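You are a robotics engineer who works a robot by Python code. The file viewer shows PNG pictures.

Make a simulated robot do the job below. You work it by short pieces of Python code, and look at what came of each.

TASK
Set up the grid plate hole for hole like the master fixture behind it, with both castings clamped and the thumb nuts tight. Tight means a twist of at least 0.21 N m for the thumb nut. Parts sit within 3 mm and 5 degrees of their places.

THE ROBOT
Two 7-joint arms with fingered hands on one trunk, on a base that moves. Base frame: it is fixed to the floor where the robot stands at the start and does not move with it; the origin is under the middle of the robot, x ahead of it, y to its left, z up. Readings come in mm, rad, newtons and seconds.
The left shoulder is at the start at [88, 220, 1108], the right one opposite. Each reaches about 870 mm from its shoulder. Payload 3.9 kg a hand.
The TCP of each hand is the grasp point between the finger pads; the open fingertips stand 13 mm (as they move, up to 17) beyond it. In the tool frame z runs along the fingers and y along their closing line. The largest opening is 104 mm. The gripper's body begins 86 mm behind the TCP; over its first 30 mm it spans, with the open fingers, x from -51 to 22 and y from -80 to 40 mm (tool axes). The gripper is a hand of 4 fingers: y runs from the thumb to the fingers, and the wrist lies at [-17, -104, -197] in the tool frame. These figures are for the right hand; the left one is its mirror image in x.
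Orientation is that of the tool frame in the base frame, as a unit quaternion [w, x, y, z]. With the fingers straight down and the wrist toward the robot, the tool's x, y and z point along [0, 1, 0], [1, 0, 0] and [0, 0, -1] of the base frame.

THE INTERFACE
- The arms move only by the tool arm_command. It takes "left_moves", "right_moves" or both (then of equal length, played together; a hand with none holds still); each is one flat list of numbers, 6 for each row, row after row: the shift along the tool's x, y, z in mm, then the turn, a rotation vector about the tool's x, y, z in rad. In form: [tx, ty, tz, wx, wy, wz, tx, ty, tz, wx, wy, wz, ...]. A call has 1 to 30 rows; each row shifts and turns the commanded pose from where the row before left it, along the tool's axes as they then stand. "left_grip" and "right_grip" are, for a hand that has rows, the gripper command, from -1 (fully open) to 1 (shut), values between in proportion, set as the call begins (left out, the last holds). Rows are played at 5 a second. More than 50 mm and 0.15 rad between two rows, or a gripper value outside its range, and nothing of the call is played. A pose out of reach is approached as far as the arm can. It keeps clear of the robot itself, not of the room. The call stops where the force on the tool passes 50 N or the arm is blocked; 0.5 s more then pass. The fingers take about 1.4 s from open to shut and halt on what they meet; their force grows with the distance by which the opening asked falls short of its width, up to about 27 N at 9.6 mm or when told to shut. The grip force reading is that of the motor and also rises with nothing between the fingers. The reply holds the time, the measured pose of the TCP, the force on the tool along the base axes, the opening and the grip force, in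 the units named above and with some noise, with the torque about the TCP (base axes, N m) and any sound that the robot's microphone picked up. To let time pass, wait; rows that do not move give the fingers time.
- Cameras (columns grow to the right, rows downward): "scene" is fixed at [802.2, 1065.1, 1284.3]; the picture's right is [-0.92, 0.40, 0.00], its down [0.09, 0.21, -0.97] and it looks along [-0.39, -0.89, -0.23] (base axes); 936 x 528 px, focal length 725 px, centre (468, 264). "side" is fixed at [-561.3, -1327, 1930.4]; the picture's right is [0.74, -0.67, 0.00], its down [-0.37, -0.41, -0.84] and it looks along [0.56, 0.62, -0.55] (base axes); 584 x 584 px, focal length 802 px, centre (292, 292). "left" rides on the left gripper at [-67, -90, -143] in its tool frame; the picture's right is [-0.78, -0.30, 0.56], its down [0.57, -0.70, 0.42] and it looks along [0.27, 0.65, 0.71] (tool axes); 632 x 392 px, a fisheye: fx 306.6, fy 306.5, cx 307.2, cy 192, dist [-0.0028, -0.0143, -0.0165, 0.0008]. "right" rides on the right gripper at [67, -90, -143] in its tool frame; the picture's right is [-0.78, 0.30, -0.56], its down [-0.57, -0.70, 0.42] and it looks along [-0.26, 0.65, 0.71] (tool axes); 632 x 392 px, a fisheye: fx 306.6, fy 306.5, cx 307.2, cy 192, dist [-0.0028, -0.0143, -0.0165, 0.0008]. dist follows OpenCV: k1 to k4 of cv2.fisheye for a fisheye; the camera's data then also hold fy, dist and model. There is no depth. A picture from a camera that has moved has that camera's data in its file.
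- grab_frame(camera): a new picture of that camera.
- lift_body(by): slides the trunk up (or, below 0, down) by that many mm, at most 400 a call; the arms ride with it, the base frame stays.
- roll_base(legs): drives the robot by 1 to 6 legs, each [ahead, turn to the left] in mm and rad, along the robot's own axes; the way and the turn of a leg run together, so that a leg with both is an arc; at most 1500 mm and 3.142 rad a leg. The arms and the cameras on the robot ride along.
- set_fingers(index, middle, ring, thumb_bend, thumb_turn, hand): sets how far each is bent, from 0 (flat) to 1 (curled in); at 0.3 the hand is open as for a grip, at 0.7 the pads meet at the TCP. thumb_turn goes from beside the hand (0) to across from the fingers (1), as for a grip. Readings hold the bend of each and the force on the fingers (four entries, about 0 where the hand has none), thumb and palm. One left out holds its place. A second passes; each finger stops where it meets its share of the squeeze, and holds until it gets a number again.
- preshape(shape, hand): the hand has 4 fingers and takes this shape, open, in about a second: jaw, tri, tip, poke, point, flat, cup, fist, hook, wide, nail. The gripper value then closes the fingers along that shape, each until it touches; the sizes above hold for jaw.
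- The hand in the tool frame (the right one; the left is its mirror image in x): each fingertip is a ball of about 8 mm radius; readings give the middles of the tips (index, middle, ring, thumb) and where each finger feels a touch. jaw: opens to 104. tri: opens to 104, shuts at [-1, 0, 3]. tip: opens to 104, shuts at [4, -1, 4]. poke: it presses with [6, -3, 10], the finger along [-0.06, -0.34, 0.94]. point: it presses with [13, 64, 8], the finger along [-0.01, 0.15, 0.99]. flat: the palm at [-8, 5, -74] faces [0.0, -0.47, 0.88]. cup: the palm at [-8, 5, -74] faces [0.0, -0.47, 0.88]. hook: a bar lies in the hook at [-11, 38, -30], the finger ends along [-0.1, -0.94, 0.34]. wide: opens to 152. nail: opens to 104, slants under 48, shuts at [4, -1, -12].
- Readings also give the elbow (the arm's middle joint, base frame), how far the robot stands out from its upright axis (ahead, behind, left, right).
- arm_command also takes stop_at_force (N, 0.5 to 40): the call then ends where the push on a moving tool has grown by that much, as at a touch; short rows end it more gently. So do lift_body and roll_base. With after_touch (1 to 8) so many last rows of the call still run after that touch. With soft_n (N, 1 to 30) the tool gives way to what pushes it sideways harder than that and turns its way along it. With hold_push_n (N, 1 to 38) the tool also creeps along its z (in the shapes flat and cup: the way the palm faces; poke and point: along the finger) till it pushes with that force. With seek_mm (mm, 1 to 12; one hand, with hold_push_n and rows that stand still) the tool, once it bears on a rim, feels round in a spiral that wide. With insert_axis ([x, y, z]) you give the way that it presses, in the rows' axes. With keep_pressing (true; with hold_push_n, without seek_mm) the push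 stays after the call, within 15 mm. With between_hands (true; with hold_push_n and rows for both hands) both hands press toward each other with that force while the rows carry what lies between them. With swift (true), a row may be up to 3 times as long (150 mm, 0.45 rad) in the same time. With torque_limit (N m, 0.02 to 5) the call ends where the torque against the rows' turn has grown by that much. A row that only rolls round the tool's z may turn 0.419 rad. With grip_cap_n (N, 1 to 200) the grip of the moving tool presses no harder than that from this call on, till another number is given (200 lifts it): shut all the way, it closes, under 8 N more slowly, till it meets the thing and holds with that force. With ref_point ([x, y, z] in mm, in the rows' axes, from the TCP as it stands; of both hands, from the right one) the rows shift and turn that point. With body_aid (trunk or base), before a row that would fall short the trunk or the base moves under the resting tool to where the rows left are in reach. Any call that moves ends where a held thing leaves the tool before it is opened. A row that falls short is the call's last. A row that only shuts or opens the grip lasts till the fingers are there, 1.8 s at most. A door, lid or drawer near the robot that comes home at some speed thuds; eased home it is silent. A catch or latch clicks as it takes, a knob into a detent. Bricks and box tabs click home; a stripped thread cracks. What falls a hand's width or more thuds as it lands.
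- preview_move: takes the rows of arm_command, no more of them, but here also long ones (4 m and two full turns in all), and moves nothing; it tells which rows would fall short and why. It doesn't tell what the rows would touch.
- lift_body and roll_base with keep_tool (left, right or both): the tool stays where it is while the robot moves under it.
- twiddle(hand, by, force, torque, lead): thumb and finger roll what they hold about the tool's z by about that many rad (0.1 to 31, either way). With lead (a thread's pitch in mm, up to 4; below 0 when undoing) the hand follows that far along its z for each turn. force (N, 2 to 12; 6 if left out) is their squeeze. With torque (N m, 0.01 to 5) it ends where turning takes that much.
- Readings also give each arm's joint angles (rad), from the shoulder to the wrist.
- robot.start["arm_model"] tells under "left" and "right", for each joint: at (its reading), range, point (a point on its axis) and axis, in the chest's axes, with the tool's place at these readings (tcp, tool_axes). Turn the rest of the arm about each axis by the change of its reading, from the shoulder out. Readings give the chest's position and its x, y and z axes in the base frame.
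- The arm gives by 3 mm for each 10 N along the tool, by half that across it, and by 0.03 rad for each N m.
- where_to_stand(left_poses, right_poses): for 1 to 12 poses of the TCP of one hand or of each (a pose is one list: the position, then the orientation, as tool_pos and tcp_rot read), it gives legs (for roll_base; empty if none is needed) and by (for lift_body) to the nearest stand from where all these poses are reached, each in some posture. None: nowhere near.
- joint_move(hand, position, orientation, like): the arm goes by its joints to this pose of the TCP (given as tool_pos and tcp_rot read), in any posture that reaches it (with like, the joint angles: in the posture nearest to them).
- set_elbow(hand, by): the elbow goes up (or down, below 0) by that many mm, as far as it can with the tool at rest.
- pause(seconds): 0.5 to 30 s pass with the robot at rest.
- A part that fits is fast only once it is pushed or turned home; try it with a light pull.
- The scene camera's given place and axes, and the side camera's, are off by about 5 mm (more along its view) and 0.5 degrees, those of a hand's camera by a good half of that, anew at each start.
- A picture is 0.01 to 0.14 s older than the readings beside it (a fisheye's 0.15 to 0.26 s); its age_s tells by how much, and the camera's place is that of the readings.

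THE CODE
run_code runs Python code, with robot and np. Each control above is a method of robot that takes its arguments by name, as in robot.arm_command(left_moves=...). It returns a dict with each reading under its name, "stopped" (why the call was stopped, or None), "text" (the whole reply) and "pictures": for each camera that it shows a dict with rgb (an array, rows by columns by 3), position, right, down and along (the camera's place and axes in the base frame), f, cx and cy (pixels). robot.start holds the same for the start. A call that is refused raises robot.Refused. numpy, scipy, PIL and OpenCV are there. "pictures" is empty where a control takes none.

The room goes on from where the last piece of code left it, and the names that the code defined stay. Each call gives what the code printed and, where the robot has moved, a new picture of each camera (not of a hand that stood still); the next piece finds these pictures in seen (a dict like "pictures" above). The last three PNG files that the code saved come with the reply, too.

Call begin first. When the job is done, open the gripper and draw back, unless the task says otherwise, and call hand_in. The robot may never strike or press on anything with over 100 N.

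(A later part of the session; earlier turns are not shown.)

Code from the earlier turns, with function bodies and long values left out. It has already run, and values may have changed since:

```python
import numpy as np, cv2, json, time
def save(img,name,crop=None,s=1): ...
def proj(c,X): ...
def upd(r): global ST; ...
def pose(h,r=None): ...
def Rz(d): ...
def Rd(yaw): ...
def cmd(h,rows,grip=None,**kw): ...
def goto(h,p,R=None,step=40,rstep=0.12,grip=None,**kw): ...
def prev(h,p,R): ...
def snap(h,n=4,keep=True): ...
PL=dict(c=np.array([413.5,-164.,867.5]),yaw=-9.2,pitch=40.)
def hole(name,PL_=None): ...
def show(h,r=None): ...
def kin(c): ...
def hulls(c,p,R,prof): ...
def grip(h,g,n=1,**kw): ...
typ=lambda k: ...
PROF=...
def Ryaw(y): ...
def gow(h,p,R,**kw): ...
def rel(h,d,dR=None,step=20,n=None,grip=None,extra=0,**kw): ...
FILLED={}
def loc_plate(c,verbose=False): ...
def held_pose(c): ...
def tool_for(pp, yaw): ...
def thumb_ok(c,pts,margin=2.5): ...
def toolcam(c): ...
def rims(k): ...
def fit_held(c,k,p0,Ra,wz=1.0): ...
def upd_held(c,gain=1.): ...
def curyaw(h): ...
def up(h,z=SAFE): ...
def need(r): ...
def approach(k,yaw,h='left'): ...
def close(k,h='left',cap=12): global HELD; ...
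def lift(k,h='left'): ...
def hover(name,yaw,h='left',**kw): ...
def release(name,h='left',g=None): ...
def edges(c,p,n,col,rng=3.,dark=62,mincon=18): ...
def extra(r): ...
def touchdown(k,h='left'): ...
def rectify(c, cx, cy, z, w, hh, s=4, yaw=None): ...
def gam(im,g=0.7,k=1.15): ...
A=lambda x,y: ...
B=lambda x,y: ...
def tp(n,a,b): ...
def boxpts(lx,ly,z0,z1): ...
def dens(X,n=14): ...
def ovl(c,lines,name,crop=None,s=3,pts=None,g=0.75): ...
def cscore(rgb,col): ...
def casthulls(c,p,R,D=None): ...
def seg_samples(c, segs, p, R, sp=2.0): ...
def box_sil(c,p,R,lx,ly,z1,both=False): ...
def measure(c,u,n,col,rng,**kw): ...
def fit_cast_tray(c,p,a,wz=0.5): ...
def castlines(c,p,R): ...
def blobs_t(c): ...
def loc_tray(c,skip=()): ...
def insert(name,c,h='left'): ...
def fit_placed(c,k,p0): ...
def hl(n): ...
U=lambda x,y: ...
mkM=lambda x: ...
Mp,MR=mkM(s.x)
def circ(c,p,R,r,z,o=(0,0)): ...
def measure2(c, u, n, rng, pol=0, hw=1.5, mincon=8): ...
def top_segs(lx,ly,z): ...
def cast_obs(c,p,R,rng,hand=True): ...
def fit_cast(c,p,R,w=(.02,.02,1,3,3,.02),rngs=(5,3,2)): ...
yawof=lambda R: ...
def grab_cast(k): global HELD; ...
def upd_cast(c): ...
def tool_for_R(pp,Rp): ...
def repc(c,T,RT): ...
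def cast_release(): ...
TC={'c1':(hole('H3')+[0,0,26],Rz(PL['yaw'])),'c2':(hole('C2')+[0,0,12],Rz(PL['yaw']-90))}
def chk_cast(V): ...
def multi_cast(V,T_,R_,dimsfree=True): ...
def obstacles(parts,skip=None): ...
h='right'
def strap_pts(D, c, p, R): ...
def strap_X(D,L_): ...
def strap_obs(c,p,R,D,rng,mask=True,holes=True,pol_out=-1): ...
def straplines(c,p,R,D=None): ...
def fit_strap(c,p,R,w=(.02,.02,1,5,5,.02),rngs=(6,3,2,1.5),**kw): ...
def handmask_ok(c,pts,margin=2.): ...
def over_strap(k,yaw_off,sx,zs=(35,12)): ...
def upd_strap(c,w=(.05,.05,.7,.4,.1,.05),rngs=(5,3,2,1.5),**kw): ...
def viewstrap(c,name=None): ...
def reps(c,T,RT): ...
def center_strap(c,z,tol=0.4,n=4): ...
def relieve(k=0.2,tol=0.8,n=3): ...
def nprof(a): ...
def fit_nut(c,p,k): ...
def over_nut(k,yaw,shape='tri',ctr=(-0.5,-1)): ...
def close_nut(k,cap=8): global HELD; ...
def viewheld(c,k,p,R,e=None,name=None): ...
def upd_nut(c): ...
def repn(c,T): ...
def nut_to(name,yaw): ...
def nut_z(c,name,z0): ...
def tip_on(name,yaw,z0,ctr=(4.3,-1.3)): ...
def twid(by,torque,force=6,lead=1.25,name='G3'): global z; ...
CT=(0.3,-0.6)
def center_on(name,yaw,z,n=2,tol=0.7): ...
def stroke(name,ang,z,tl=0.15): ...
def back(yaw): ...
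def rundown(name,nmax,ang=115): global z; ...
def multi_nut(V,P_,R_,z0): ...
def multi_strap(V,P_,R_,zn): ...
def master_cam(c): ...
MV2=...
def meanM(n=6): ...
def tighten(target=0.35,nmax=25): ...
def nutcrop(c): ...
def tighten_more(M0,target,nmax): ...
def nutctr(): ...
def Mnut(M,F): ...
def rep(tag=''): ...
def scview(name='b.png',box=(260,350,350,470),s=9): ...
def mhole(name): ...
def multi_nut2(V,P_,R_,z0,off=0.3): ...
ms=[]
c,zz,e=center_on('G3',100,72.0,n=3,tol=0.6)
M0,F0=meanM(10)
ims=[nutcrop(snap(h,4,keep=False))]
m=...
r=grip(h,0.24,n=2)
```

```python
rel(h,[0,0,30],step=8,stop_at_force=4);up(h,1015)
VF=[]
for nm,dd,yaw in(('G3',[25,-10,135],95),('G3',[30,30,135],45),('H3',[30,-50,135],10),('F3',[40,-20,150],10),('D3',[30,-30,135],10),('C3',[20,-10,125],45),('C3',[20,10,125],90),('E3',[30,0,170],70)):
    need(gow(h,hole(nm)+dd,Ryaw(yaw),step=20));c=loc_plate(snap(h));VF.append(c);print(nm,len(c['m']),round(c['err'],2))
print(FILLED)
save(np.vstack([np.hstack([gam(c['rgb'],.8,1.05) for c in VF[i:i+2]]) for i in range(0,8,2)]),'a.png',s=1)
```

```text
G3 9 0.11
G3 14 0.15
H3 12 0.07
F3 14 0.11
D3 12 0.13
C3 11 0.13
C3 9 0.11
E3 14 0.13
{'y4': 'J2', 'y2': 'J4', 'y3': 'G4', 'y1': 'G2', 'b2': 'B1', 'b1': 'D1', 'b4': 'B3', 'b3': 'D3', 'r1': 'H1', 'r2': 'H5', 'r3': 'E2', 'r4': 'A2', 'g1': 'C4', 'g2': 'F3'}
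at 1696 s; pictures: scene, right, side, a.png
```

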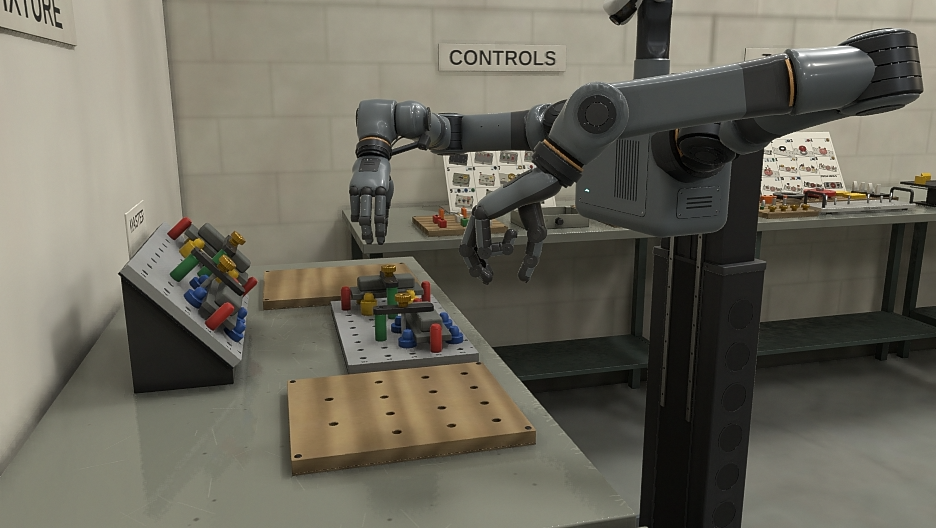

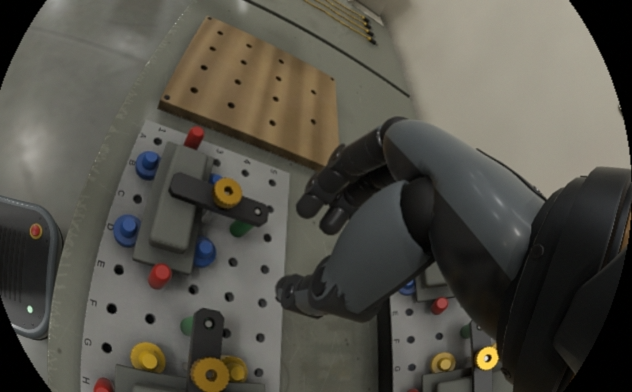

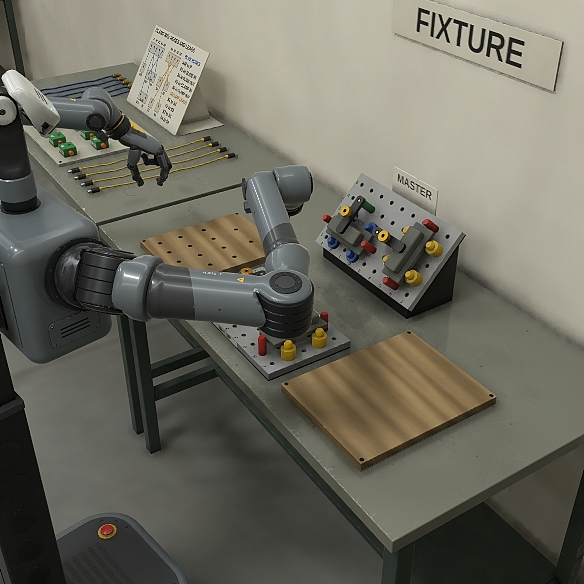

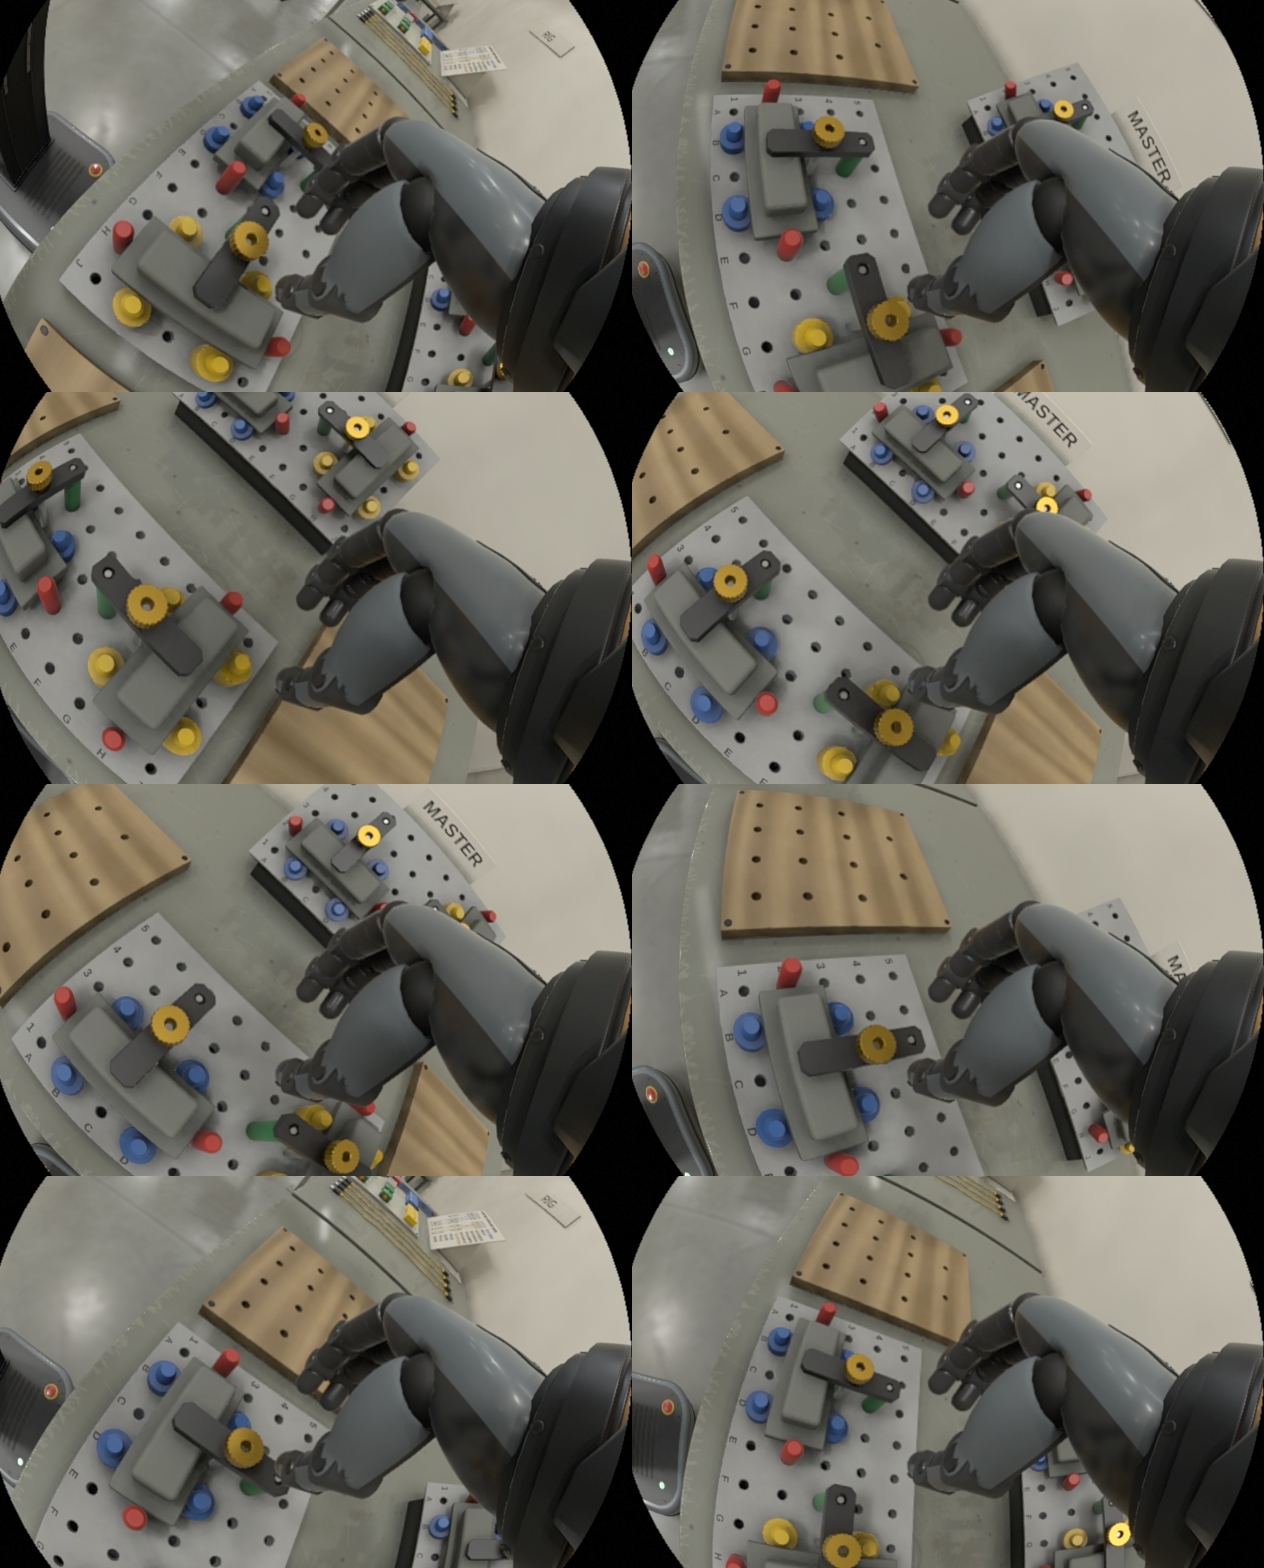

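```python
RP=Rz(PL['yaw'])
for nm,z0,a in(('C3',49.5,180),('G3',63.5,-90)):
    print('strap',nm,'mine',multi_strap(VF,hole(nm)+[0,0,z0],RP@Rz(a),8))
    print('strap',nm,'mast',multi_strap(MV2,mhole(nm)+MR[:,2]*z0,MR@Rz(a),8))
for nm,z0 in(('C3',58),('G3',72)):
    print('nut',nm,multi_nut2(VF,hole(nm),np.eye(3),z0))
for k,(T_,R_) in TC.items():
    print('cast',k,multi_cast(VF,T_,R_))
    loc=RP.T@(T_-PL['c']);print('   master',loc,multi_cast(MV2,Mp+MR@loc,MR@RP.T@R_))
for k,nm in FILLED.items():
    v=[]
    for c in VF:
        u=proj(c,hole(nm)[None]+[0,0,20])
        if 40<u[0,0]<590 and 20<u[0,1]<370 and handmask_ok(c,u,15)[0]:
            try:
                q=fit_placed(c,k,hole(nm))
                if q is not None:v.append(q)
            except Exception as e:pass
    print(k,nm,v,'median',np.median(v) if v else None)
```

```text
strap C3 mine (array([-0.39, -0.83, -0.19, -0.61, -0.4 , -2.35]), [66, 83, 73, 77, 73, 76, 61, 82])
strap C3 mast (array([ 0.24,  0.13,  0.36,  0.02, -0.23, -0.02]), [65, 0, 0, 30, 75, 9, 82, 57])
strap G3 mine (array([-0.41,  0.91,  0.01,  3.32, -0.03, -1.16]), [70, 81, 81, 77, 46, 0, 0, 52])
strap G3 mast (array([ 0.16, -0.15,  0.04,  0.03,  0.44,  0.42]), [69, 60, 21, 72, 87, 79, 22, 0])
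nut C3 (array([ 0.63, -0.01, 57.65]), [64, 97, 83, 111, 127, 122, 108, 90], np.float64(0.45293310913488066))
nut G3 (array([ 0.53, -0.28, 72.47]), [112, 113, 111, 111, 84, 0, 0, 67], np.float64(0.39890624785515455))
cast c1 (4, array([ 0.31,  0.39,  0.34, -0.62,  0.31,  0.56, -0.85, -0.65]), np.float64(0.29))
   master [   0. -120.   26.] (5, array([-0.13, -0.09,  0.89, -0.76, -0.36, -0.12, -0.8 , -1.22]), np.float64(0.37))
cast c2 (7, array([ 0.36,  0.9 , -0.22, -0.25,  0.13, -0.1 , -1.24, -0.69]), np.float64(0.26))
   master [-40.  80.  12.] (4, array([ 0.03, -0.15, -0.1 , -1.13, -0.04, -0.11, -0.27, -0.1 ]), np.float64(0.28))
y4 J2 [-6.3, 3.4] median -1.45
y2 J4 [3.8, -0.0, 0.8] median 0.8
y3 G4 [2.5, 1.0, 0.5] median 1.0
y1 G2 [-0.0, 2.5, 1.5, -6.8] median 0.75
b2 B1 [0.6, 0.5, 1.5, 1.3, 1.1, 0.4] median 0.8500000000000001
b1 D1 [-0.1, -0.4, -0.8, 5.6, -3.5, -0.4, -0.5] median -0.4
b4 B3 [-0.2, 0.9] median 0.35
b3 D3 [-0.5, -0.4, 1.7, 1.4, 0.4] median 0.4
r1 H1 [3.2, 1.5] median 2.35
r2 H5 [1.8, 1.1, 1.0] median 1.1
r3 E2 [-0.2, -0.2, 3.0, 4.5, 8.3, -1.2] median 1.4
r4 A2 [1.0, 2.6, 1.4, 0.9, 1.1] median 1.1
g1 C4 [0.8, 0.5, 0.2] median 0.5
g2 F3 [2.2, 0.7, 0.4] median 0.7
at 1696 s; pictures: none, as the robot has not moved
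```

```python
ims=[]
for k,nm in FILLED.items():
    cand=[]
    for c in VF:
        u=proj(c,np.array([hole(nm)+[0,0,0],hole(nm)+[0,0,40]]))
        m_=u.mean(0)
        if 45<m_[0]<590 and 45<m_[1]<345 and handmask_ok(c,u,12).all(): cand.append((np.linalg.norm(u[0]-u[1]),c,m_))
    cand.sort(key=lambda t:-t[0])
    for s_,c,m_ in cand[:2]:
        m_=m_.astype(int);im=np.array(ovl(c,[np.vstack([a,a[:1]]) for a in hulls(c,hole(nm),np.eye(3),PROF[typ(k)])],None,(m_[0]-35,m_[1]-35,m_[0]+35,m_[1]+35),3)).copy()
        cv2.putText(im,nm,(4,18),0,0.6,(255,255,255),2);ims.append(im)
while len(ims)%6: ims.append(0*ims[0])
save(np.vstack([np.hstack(ims[i:i+6]) for i in range(0,len(ims),6)]),'a.png',s=1)
scview('b.png',(255,380,325,490),8)
```

```text
at 1696 s; pictures: a.png, b.png
```

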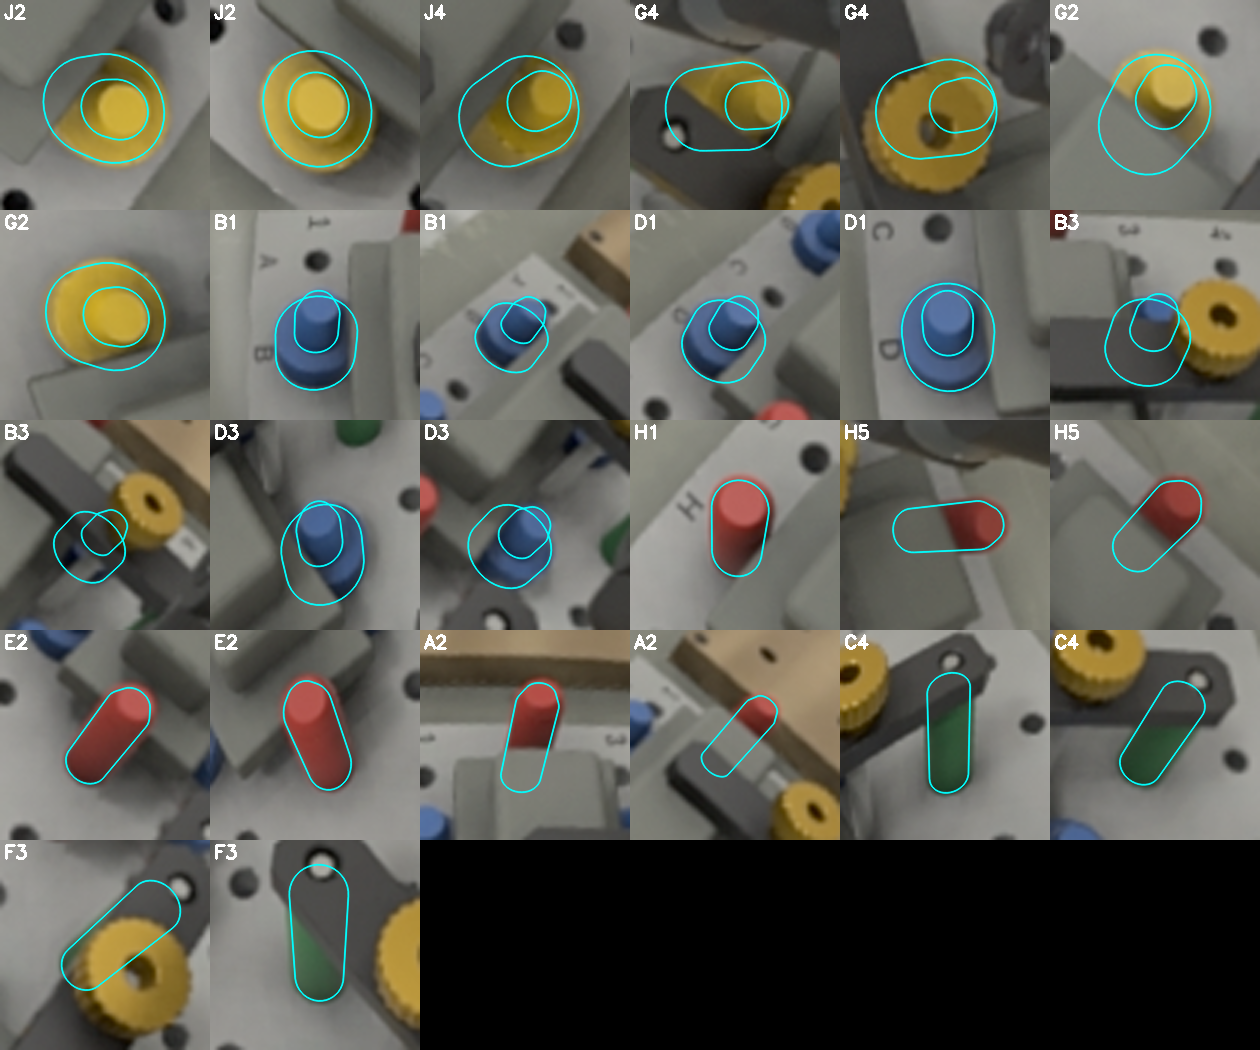

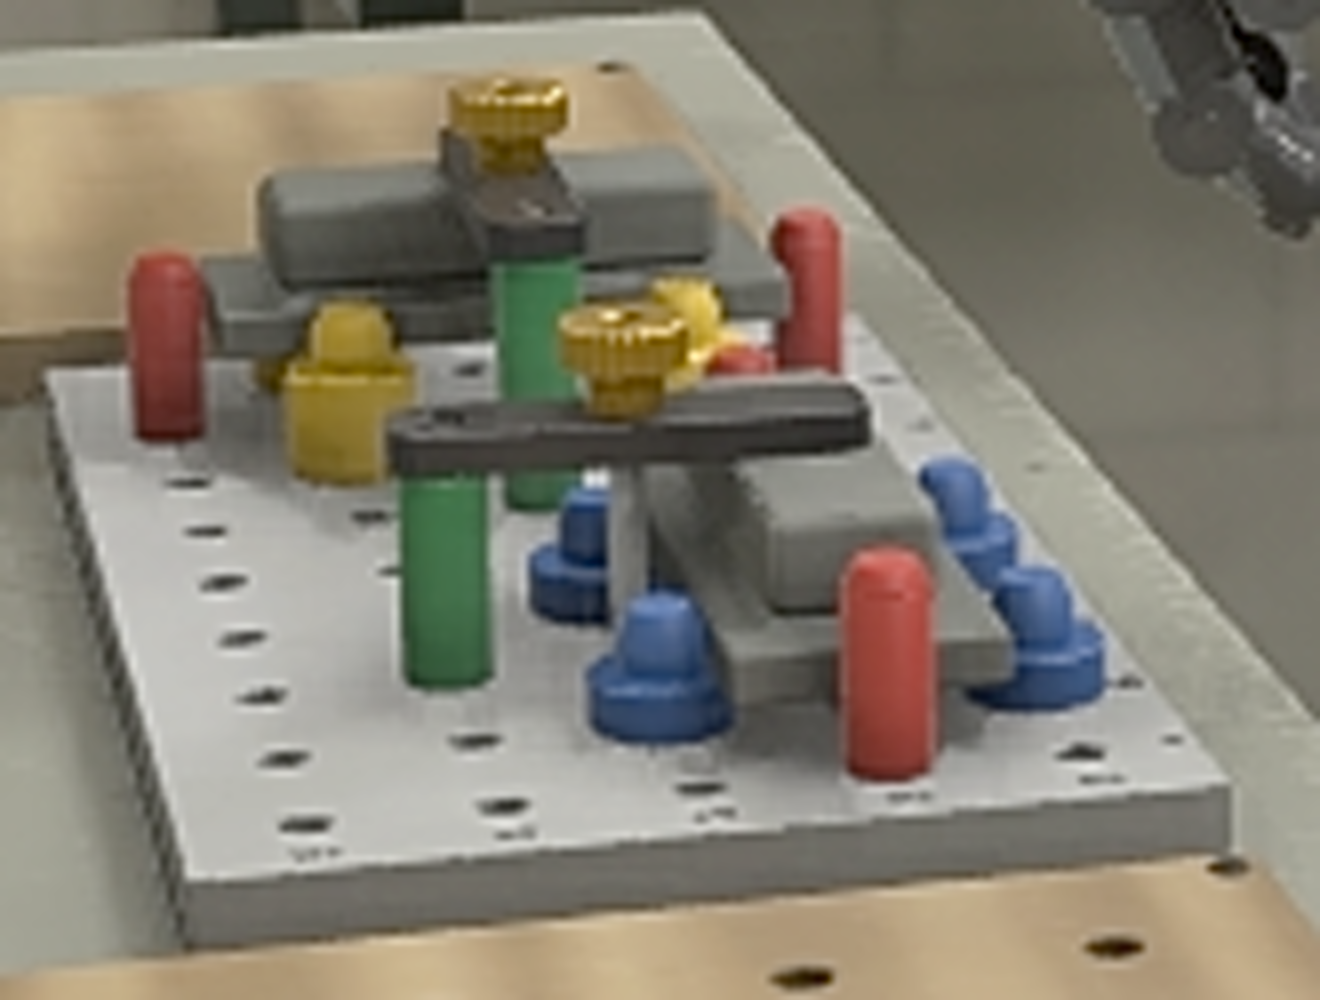

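```python
p,R=pose('right');print(prev('right',[310,-330,1110],Rd(40)))
need(goto('right',[p[0],p[1],1100],R,step=30));need(goto('right',[310,-330,1110],Rd(40),step=30))
p,R=pose('left');print(prev('left',[310,280,1110],R))
need(goto('left',[310,280,1110],R,step=30))
r=upd(robot.arm_command(left_moves=[0]*6,right_moves=[0]*6,left_grip=-1,right_grip=-1));print(extra(r))
r=upd(robot.pause(seconds=2));show('left');show('right');print(extra(r))
scview('b.png',(200,480,100,560),3)
```

```text
every row is in reach
right fingertips at the last pose, as now bent (base frame): [[322.0, -305.0, 1106.0], [336.0, -319.0, 1106.0], [321.0, -356.0, 1164.0], [285.0, -347.0, 1108.0]]
every row is in reach
left fingertips at the last pose, as now bent (base frame): [[326.0, 262.0, 1106.0], [335.0, 279.0, 1106.0], [318.0, 311.0, 1164.0], [289.0, 292.0, 1107.0]]
[]
left t 1704.2 p [ 310.9  280.  1109.9] yaw -28.82 z [-0.002, -0.001] F [0.1, 0.8, 0.2] M [0.01, -0.03, 0.04] gap 101.2 gf 0.1 J [ 2.11  2.33 -1.89  2.4   1.84 -1.08 -0.03] elb [-114.0, 420.0, 1247.0]
right t 1704.2 p [ 307.9 -329.3 1109. ] yaw 39.69 z [0.004, 0.003] F [0.5, -0.3, 0.3] M [-0.04, -0.04, 0.0] gap 104.1 gf 0.0 J [ 0.94  2.24 -0.68  2.48  2.23 -0.75 -0.1 ] elb [-89.0, -540.0, 1350.0]
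[]
at 1704 s; pictures: scene, right, left, side, b.png
```

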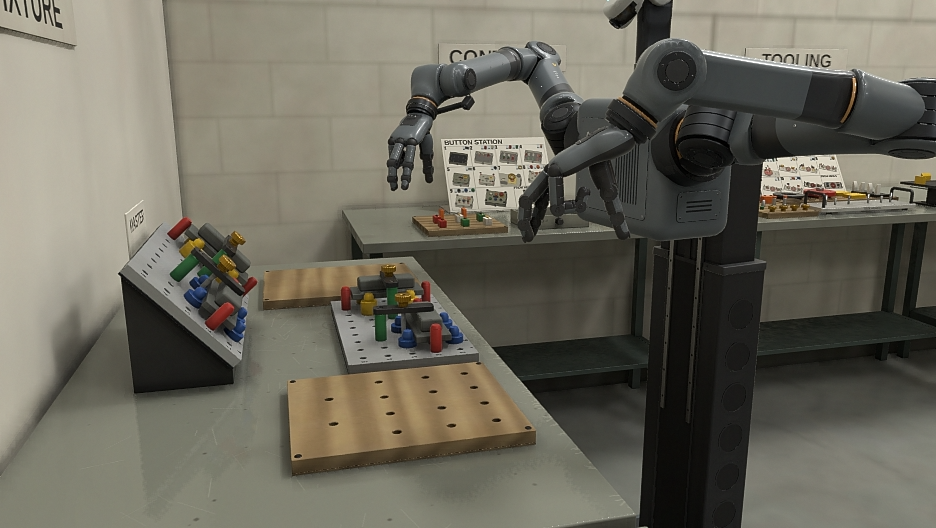

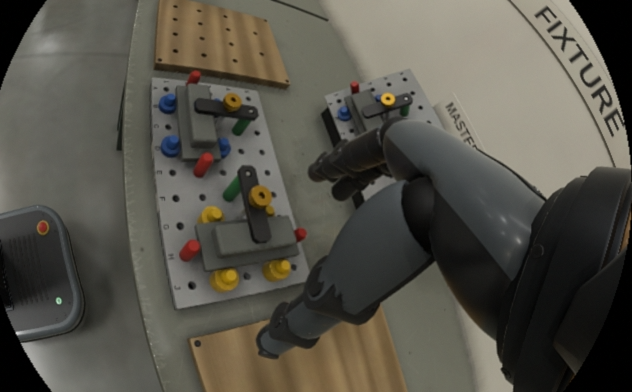

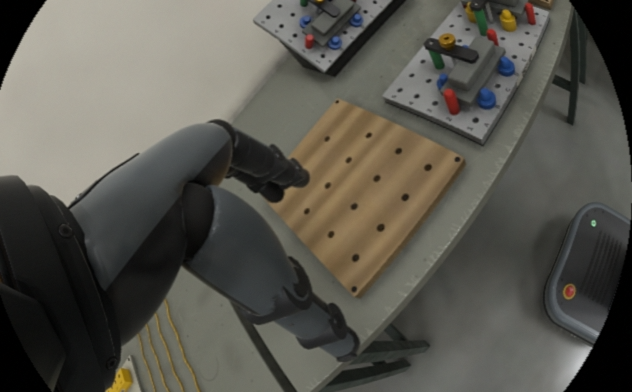

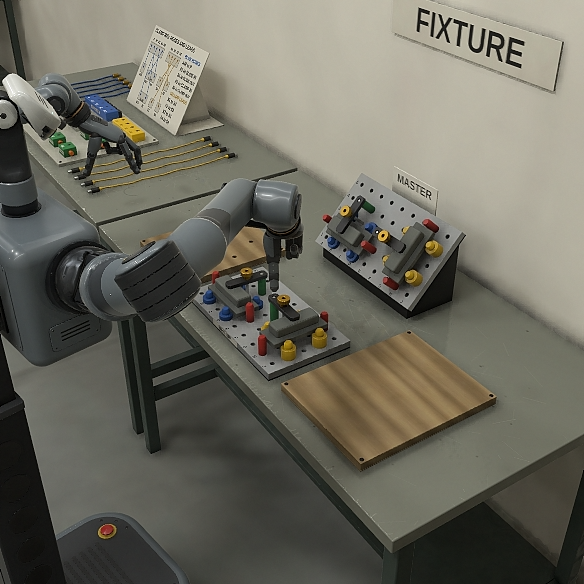

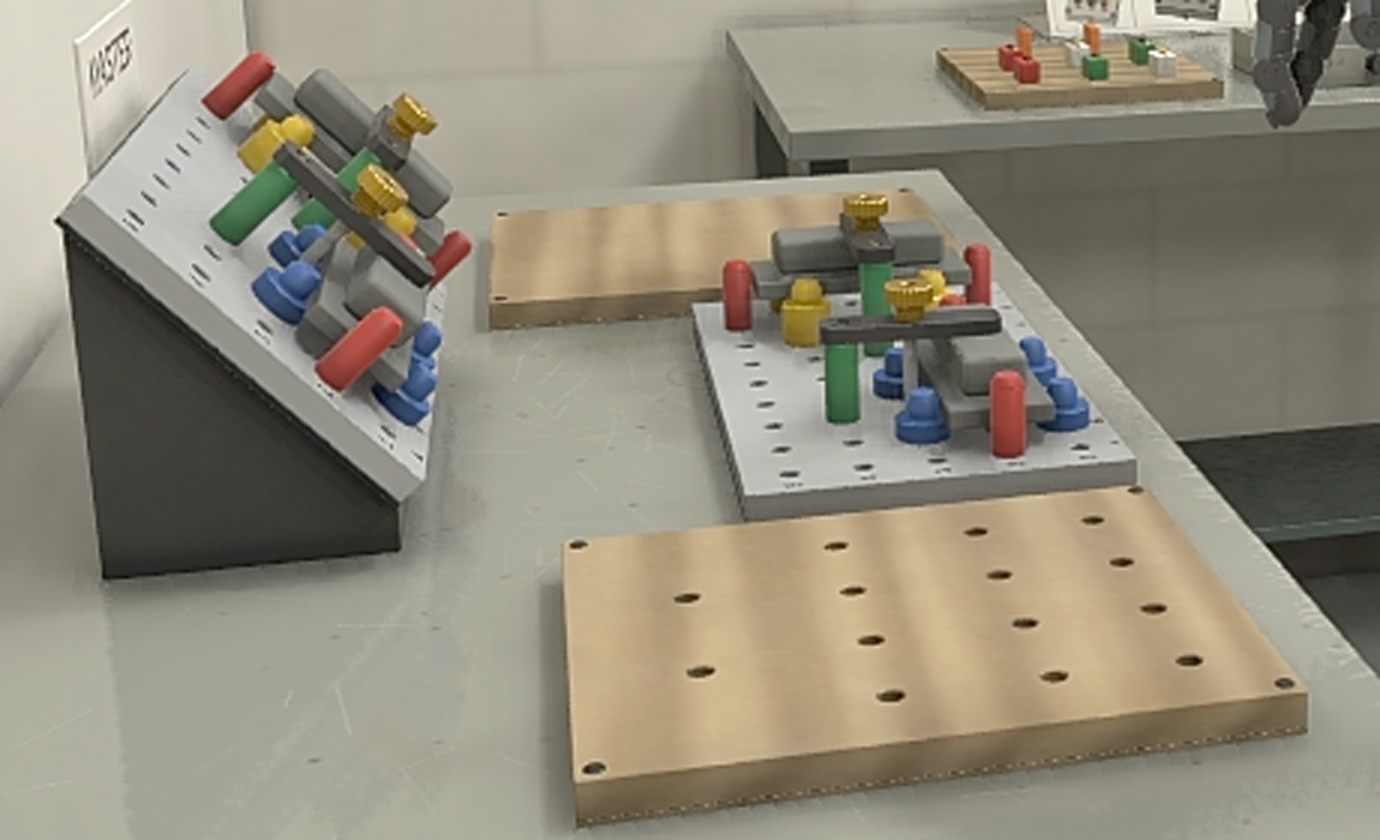

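Request:
hand_in()

```text
Handed in.
```

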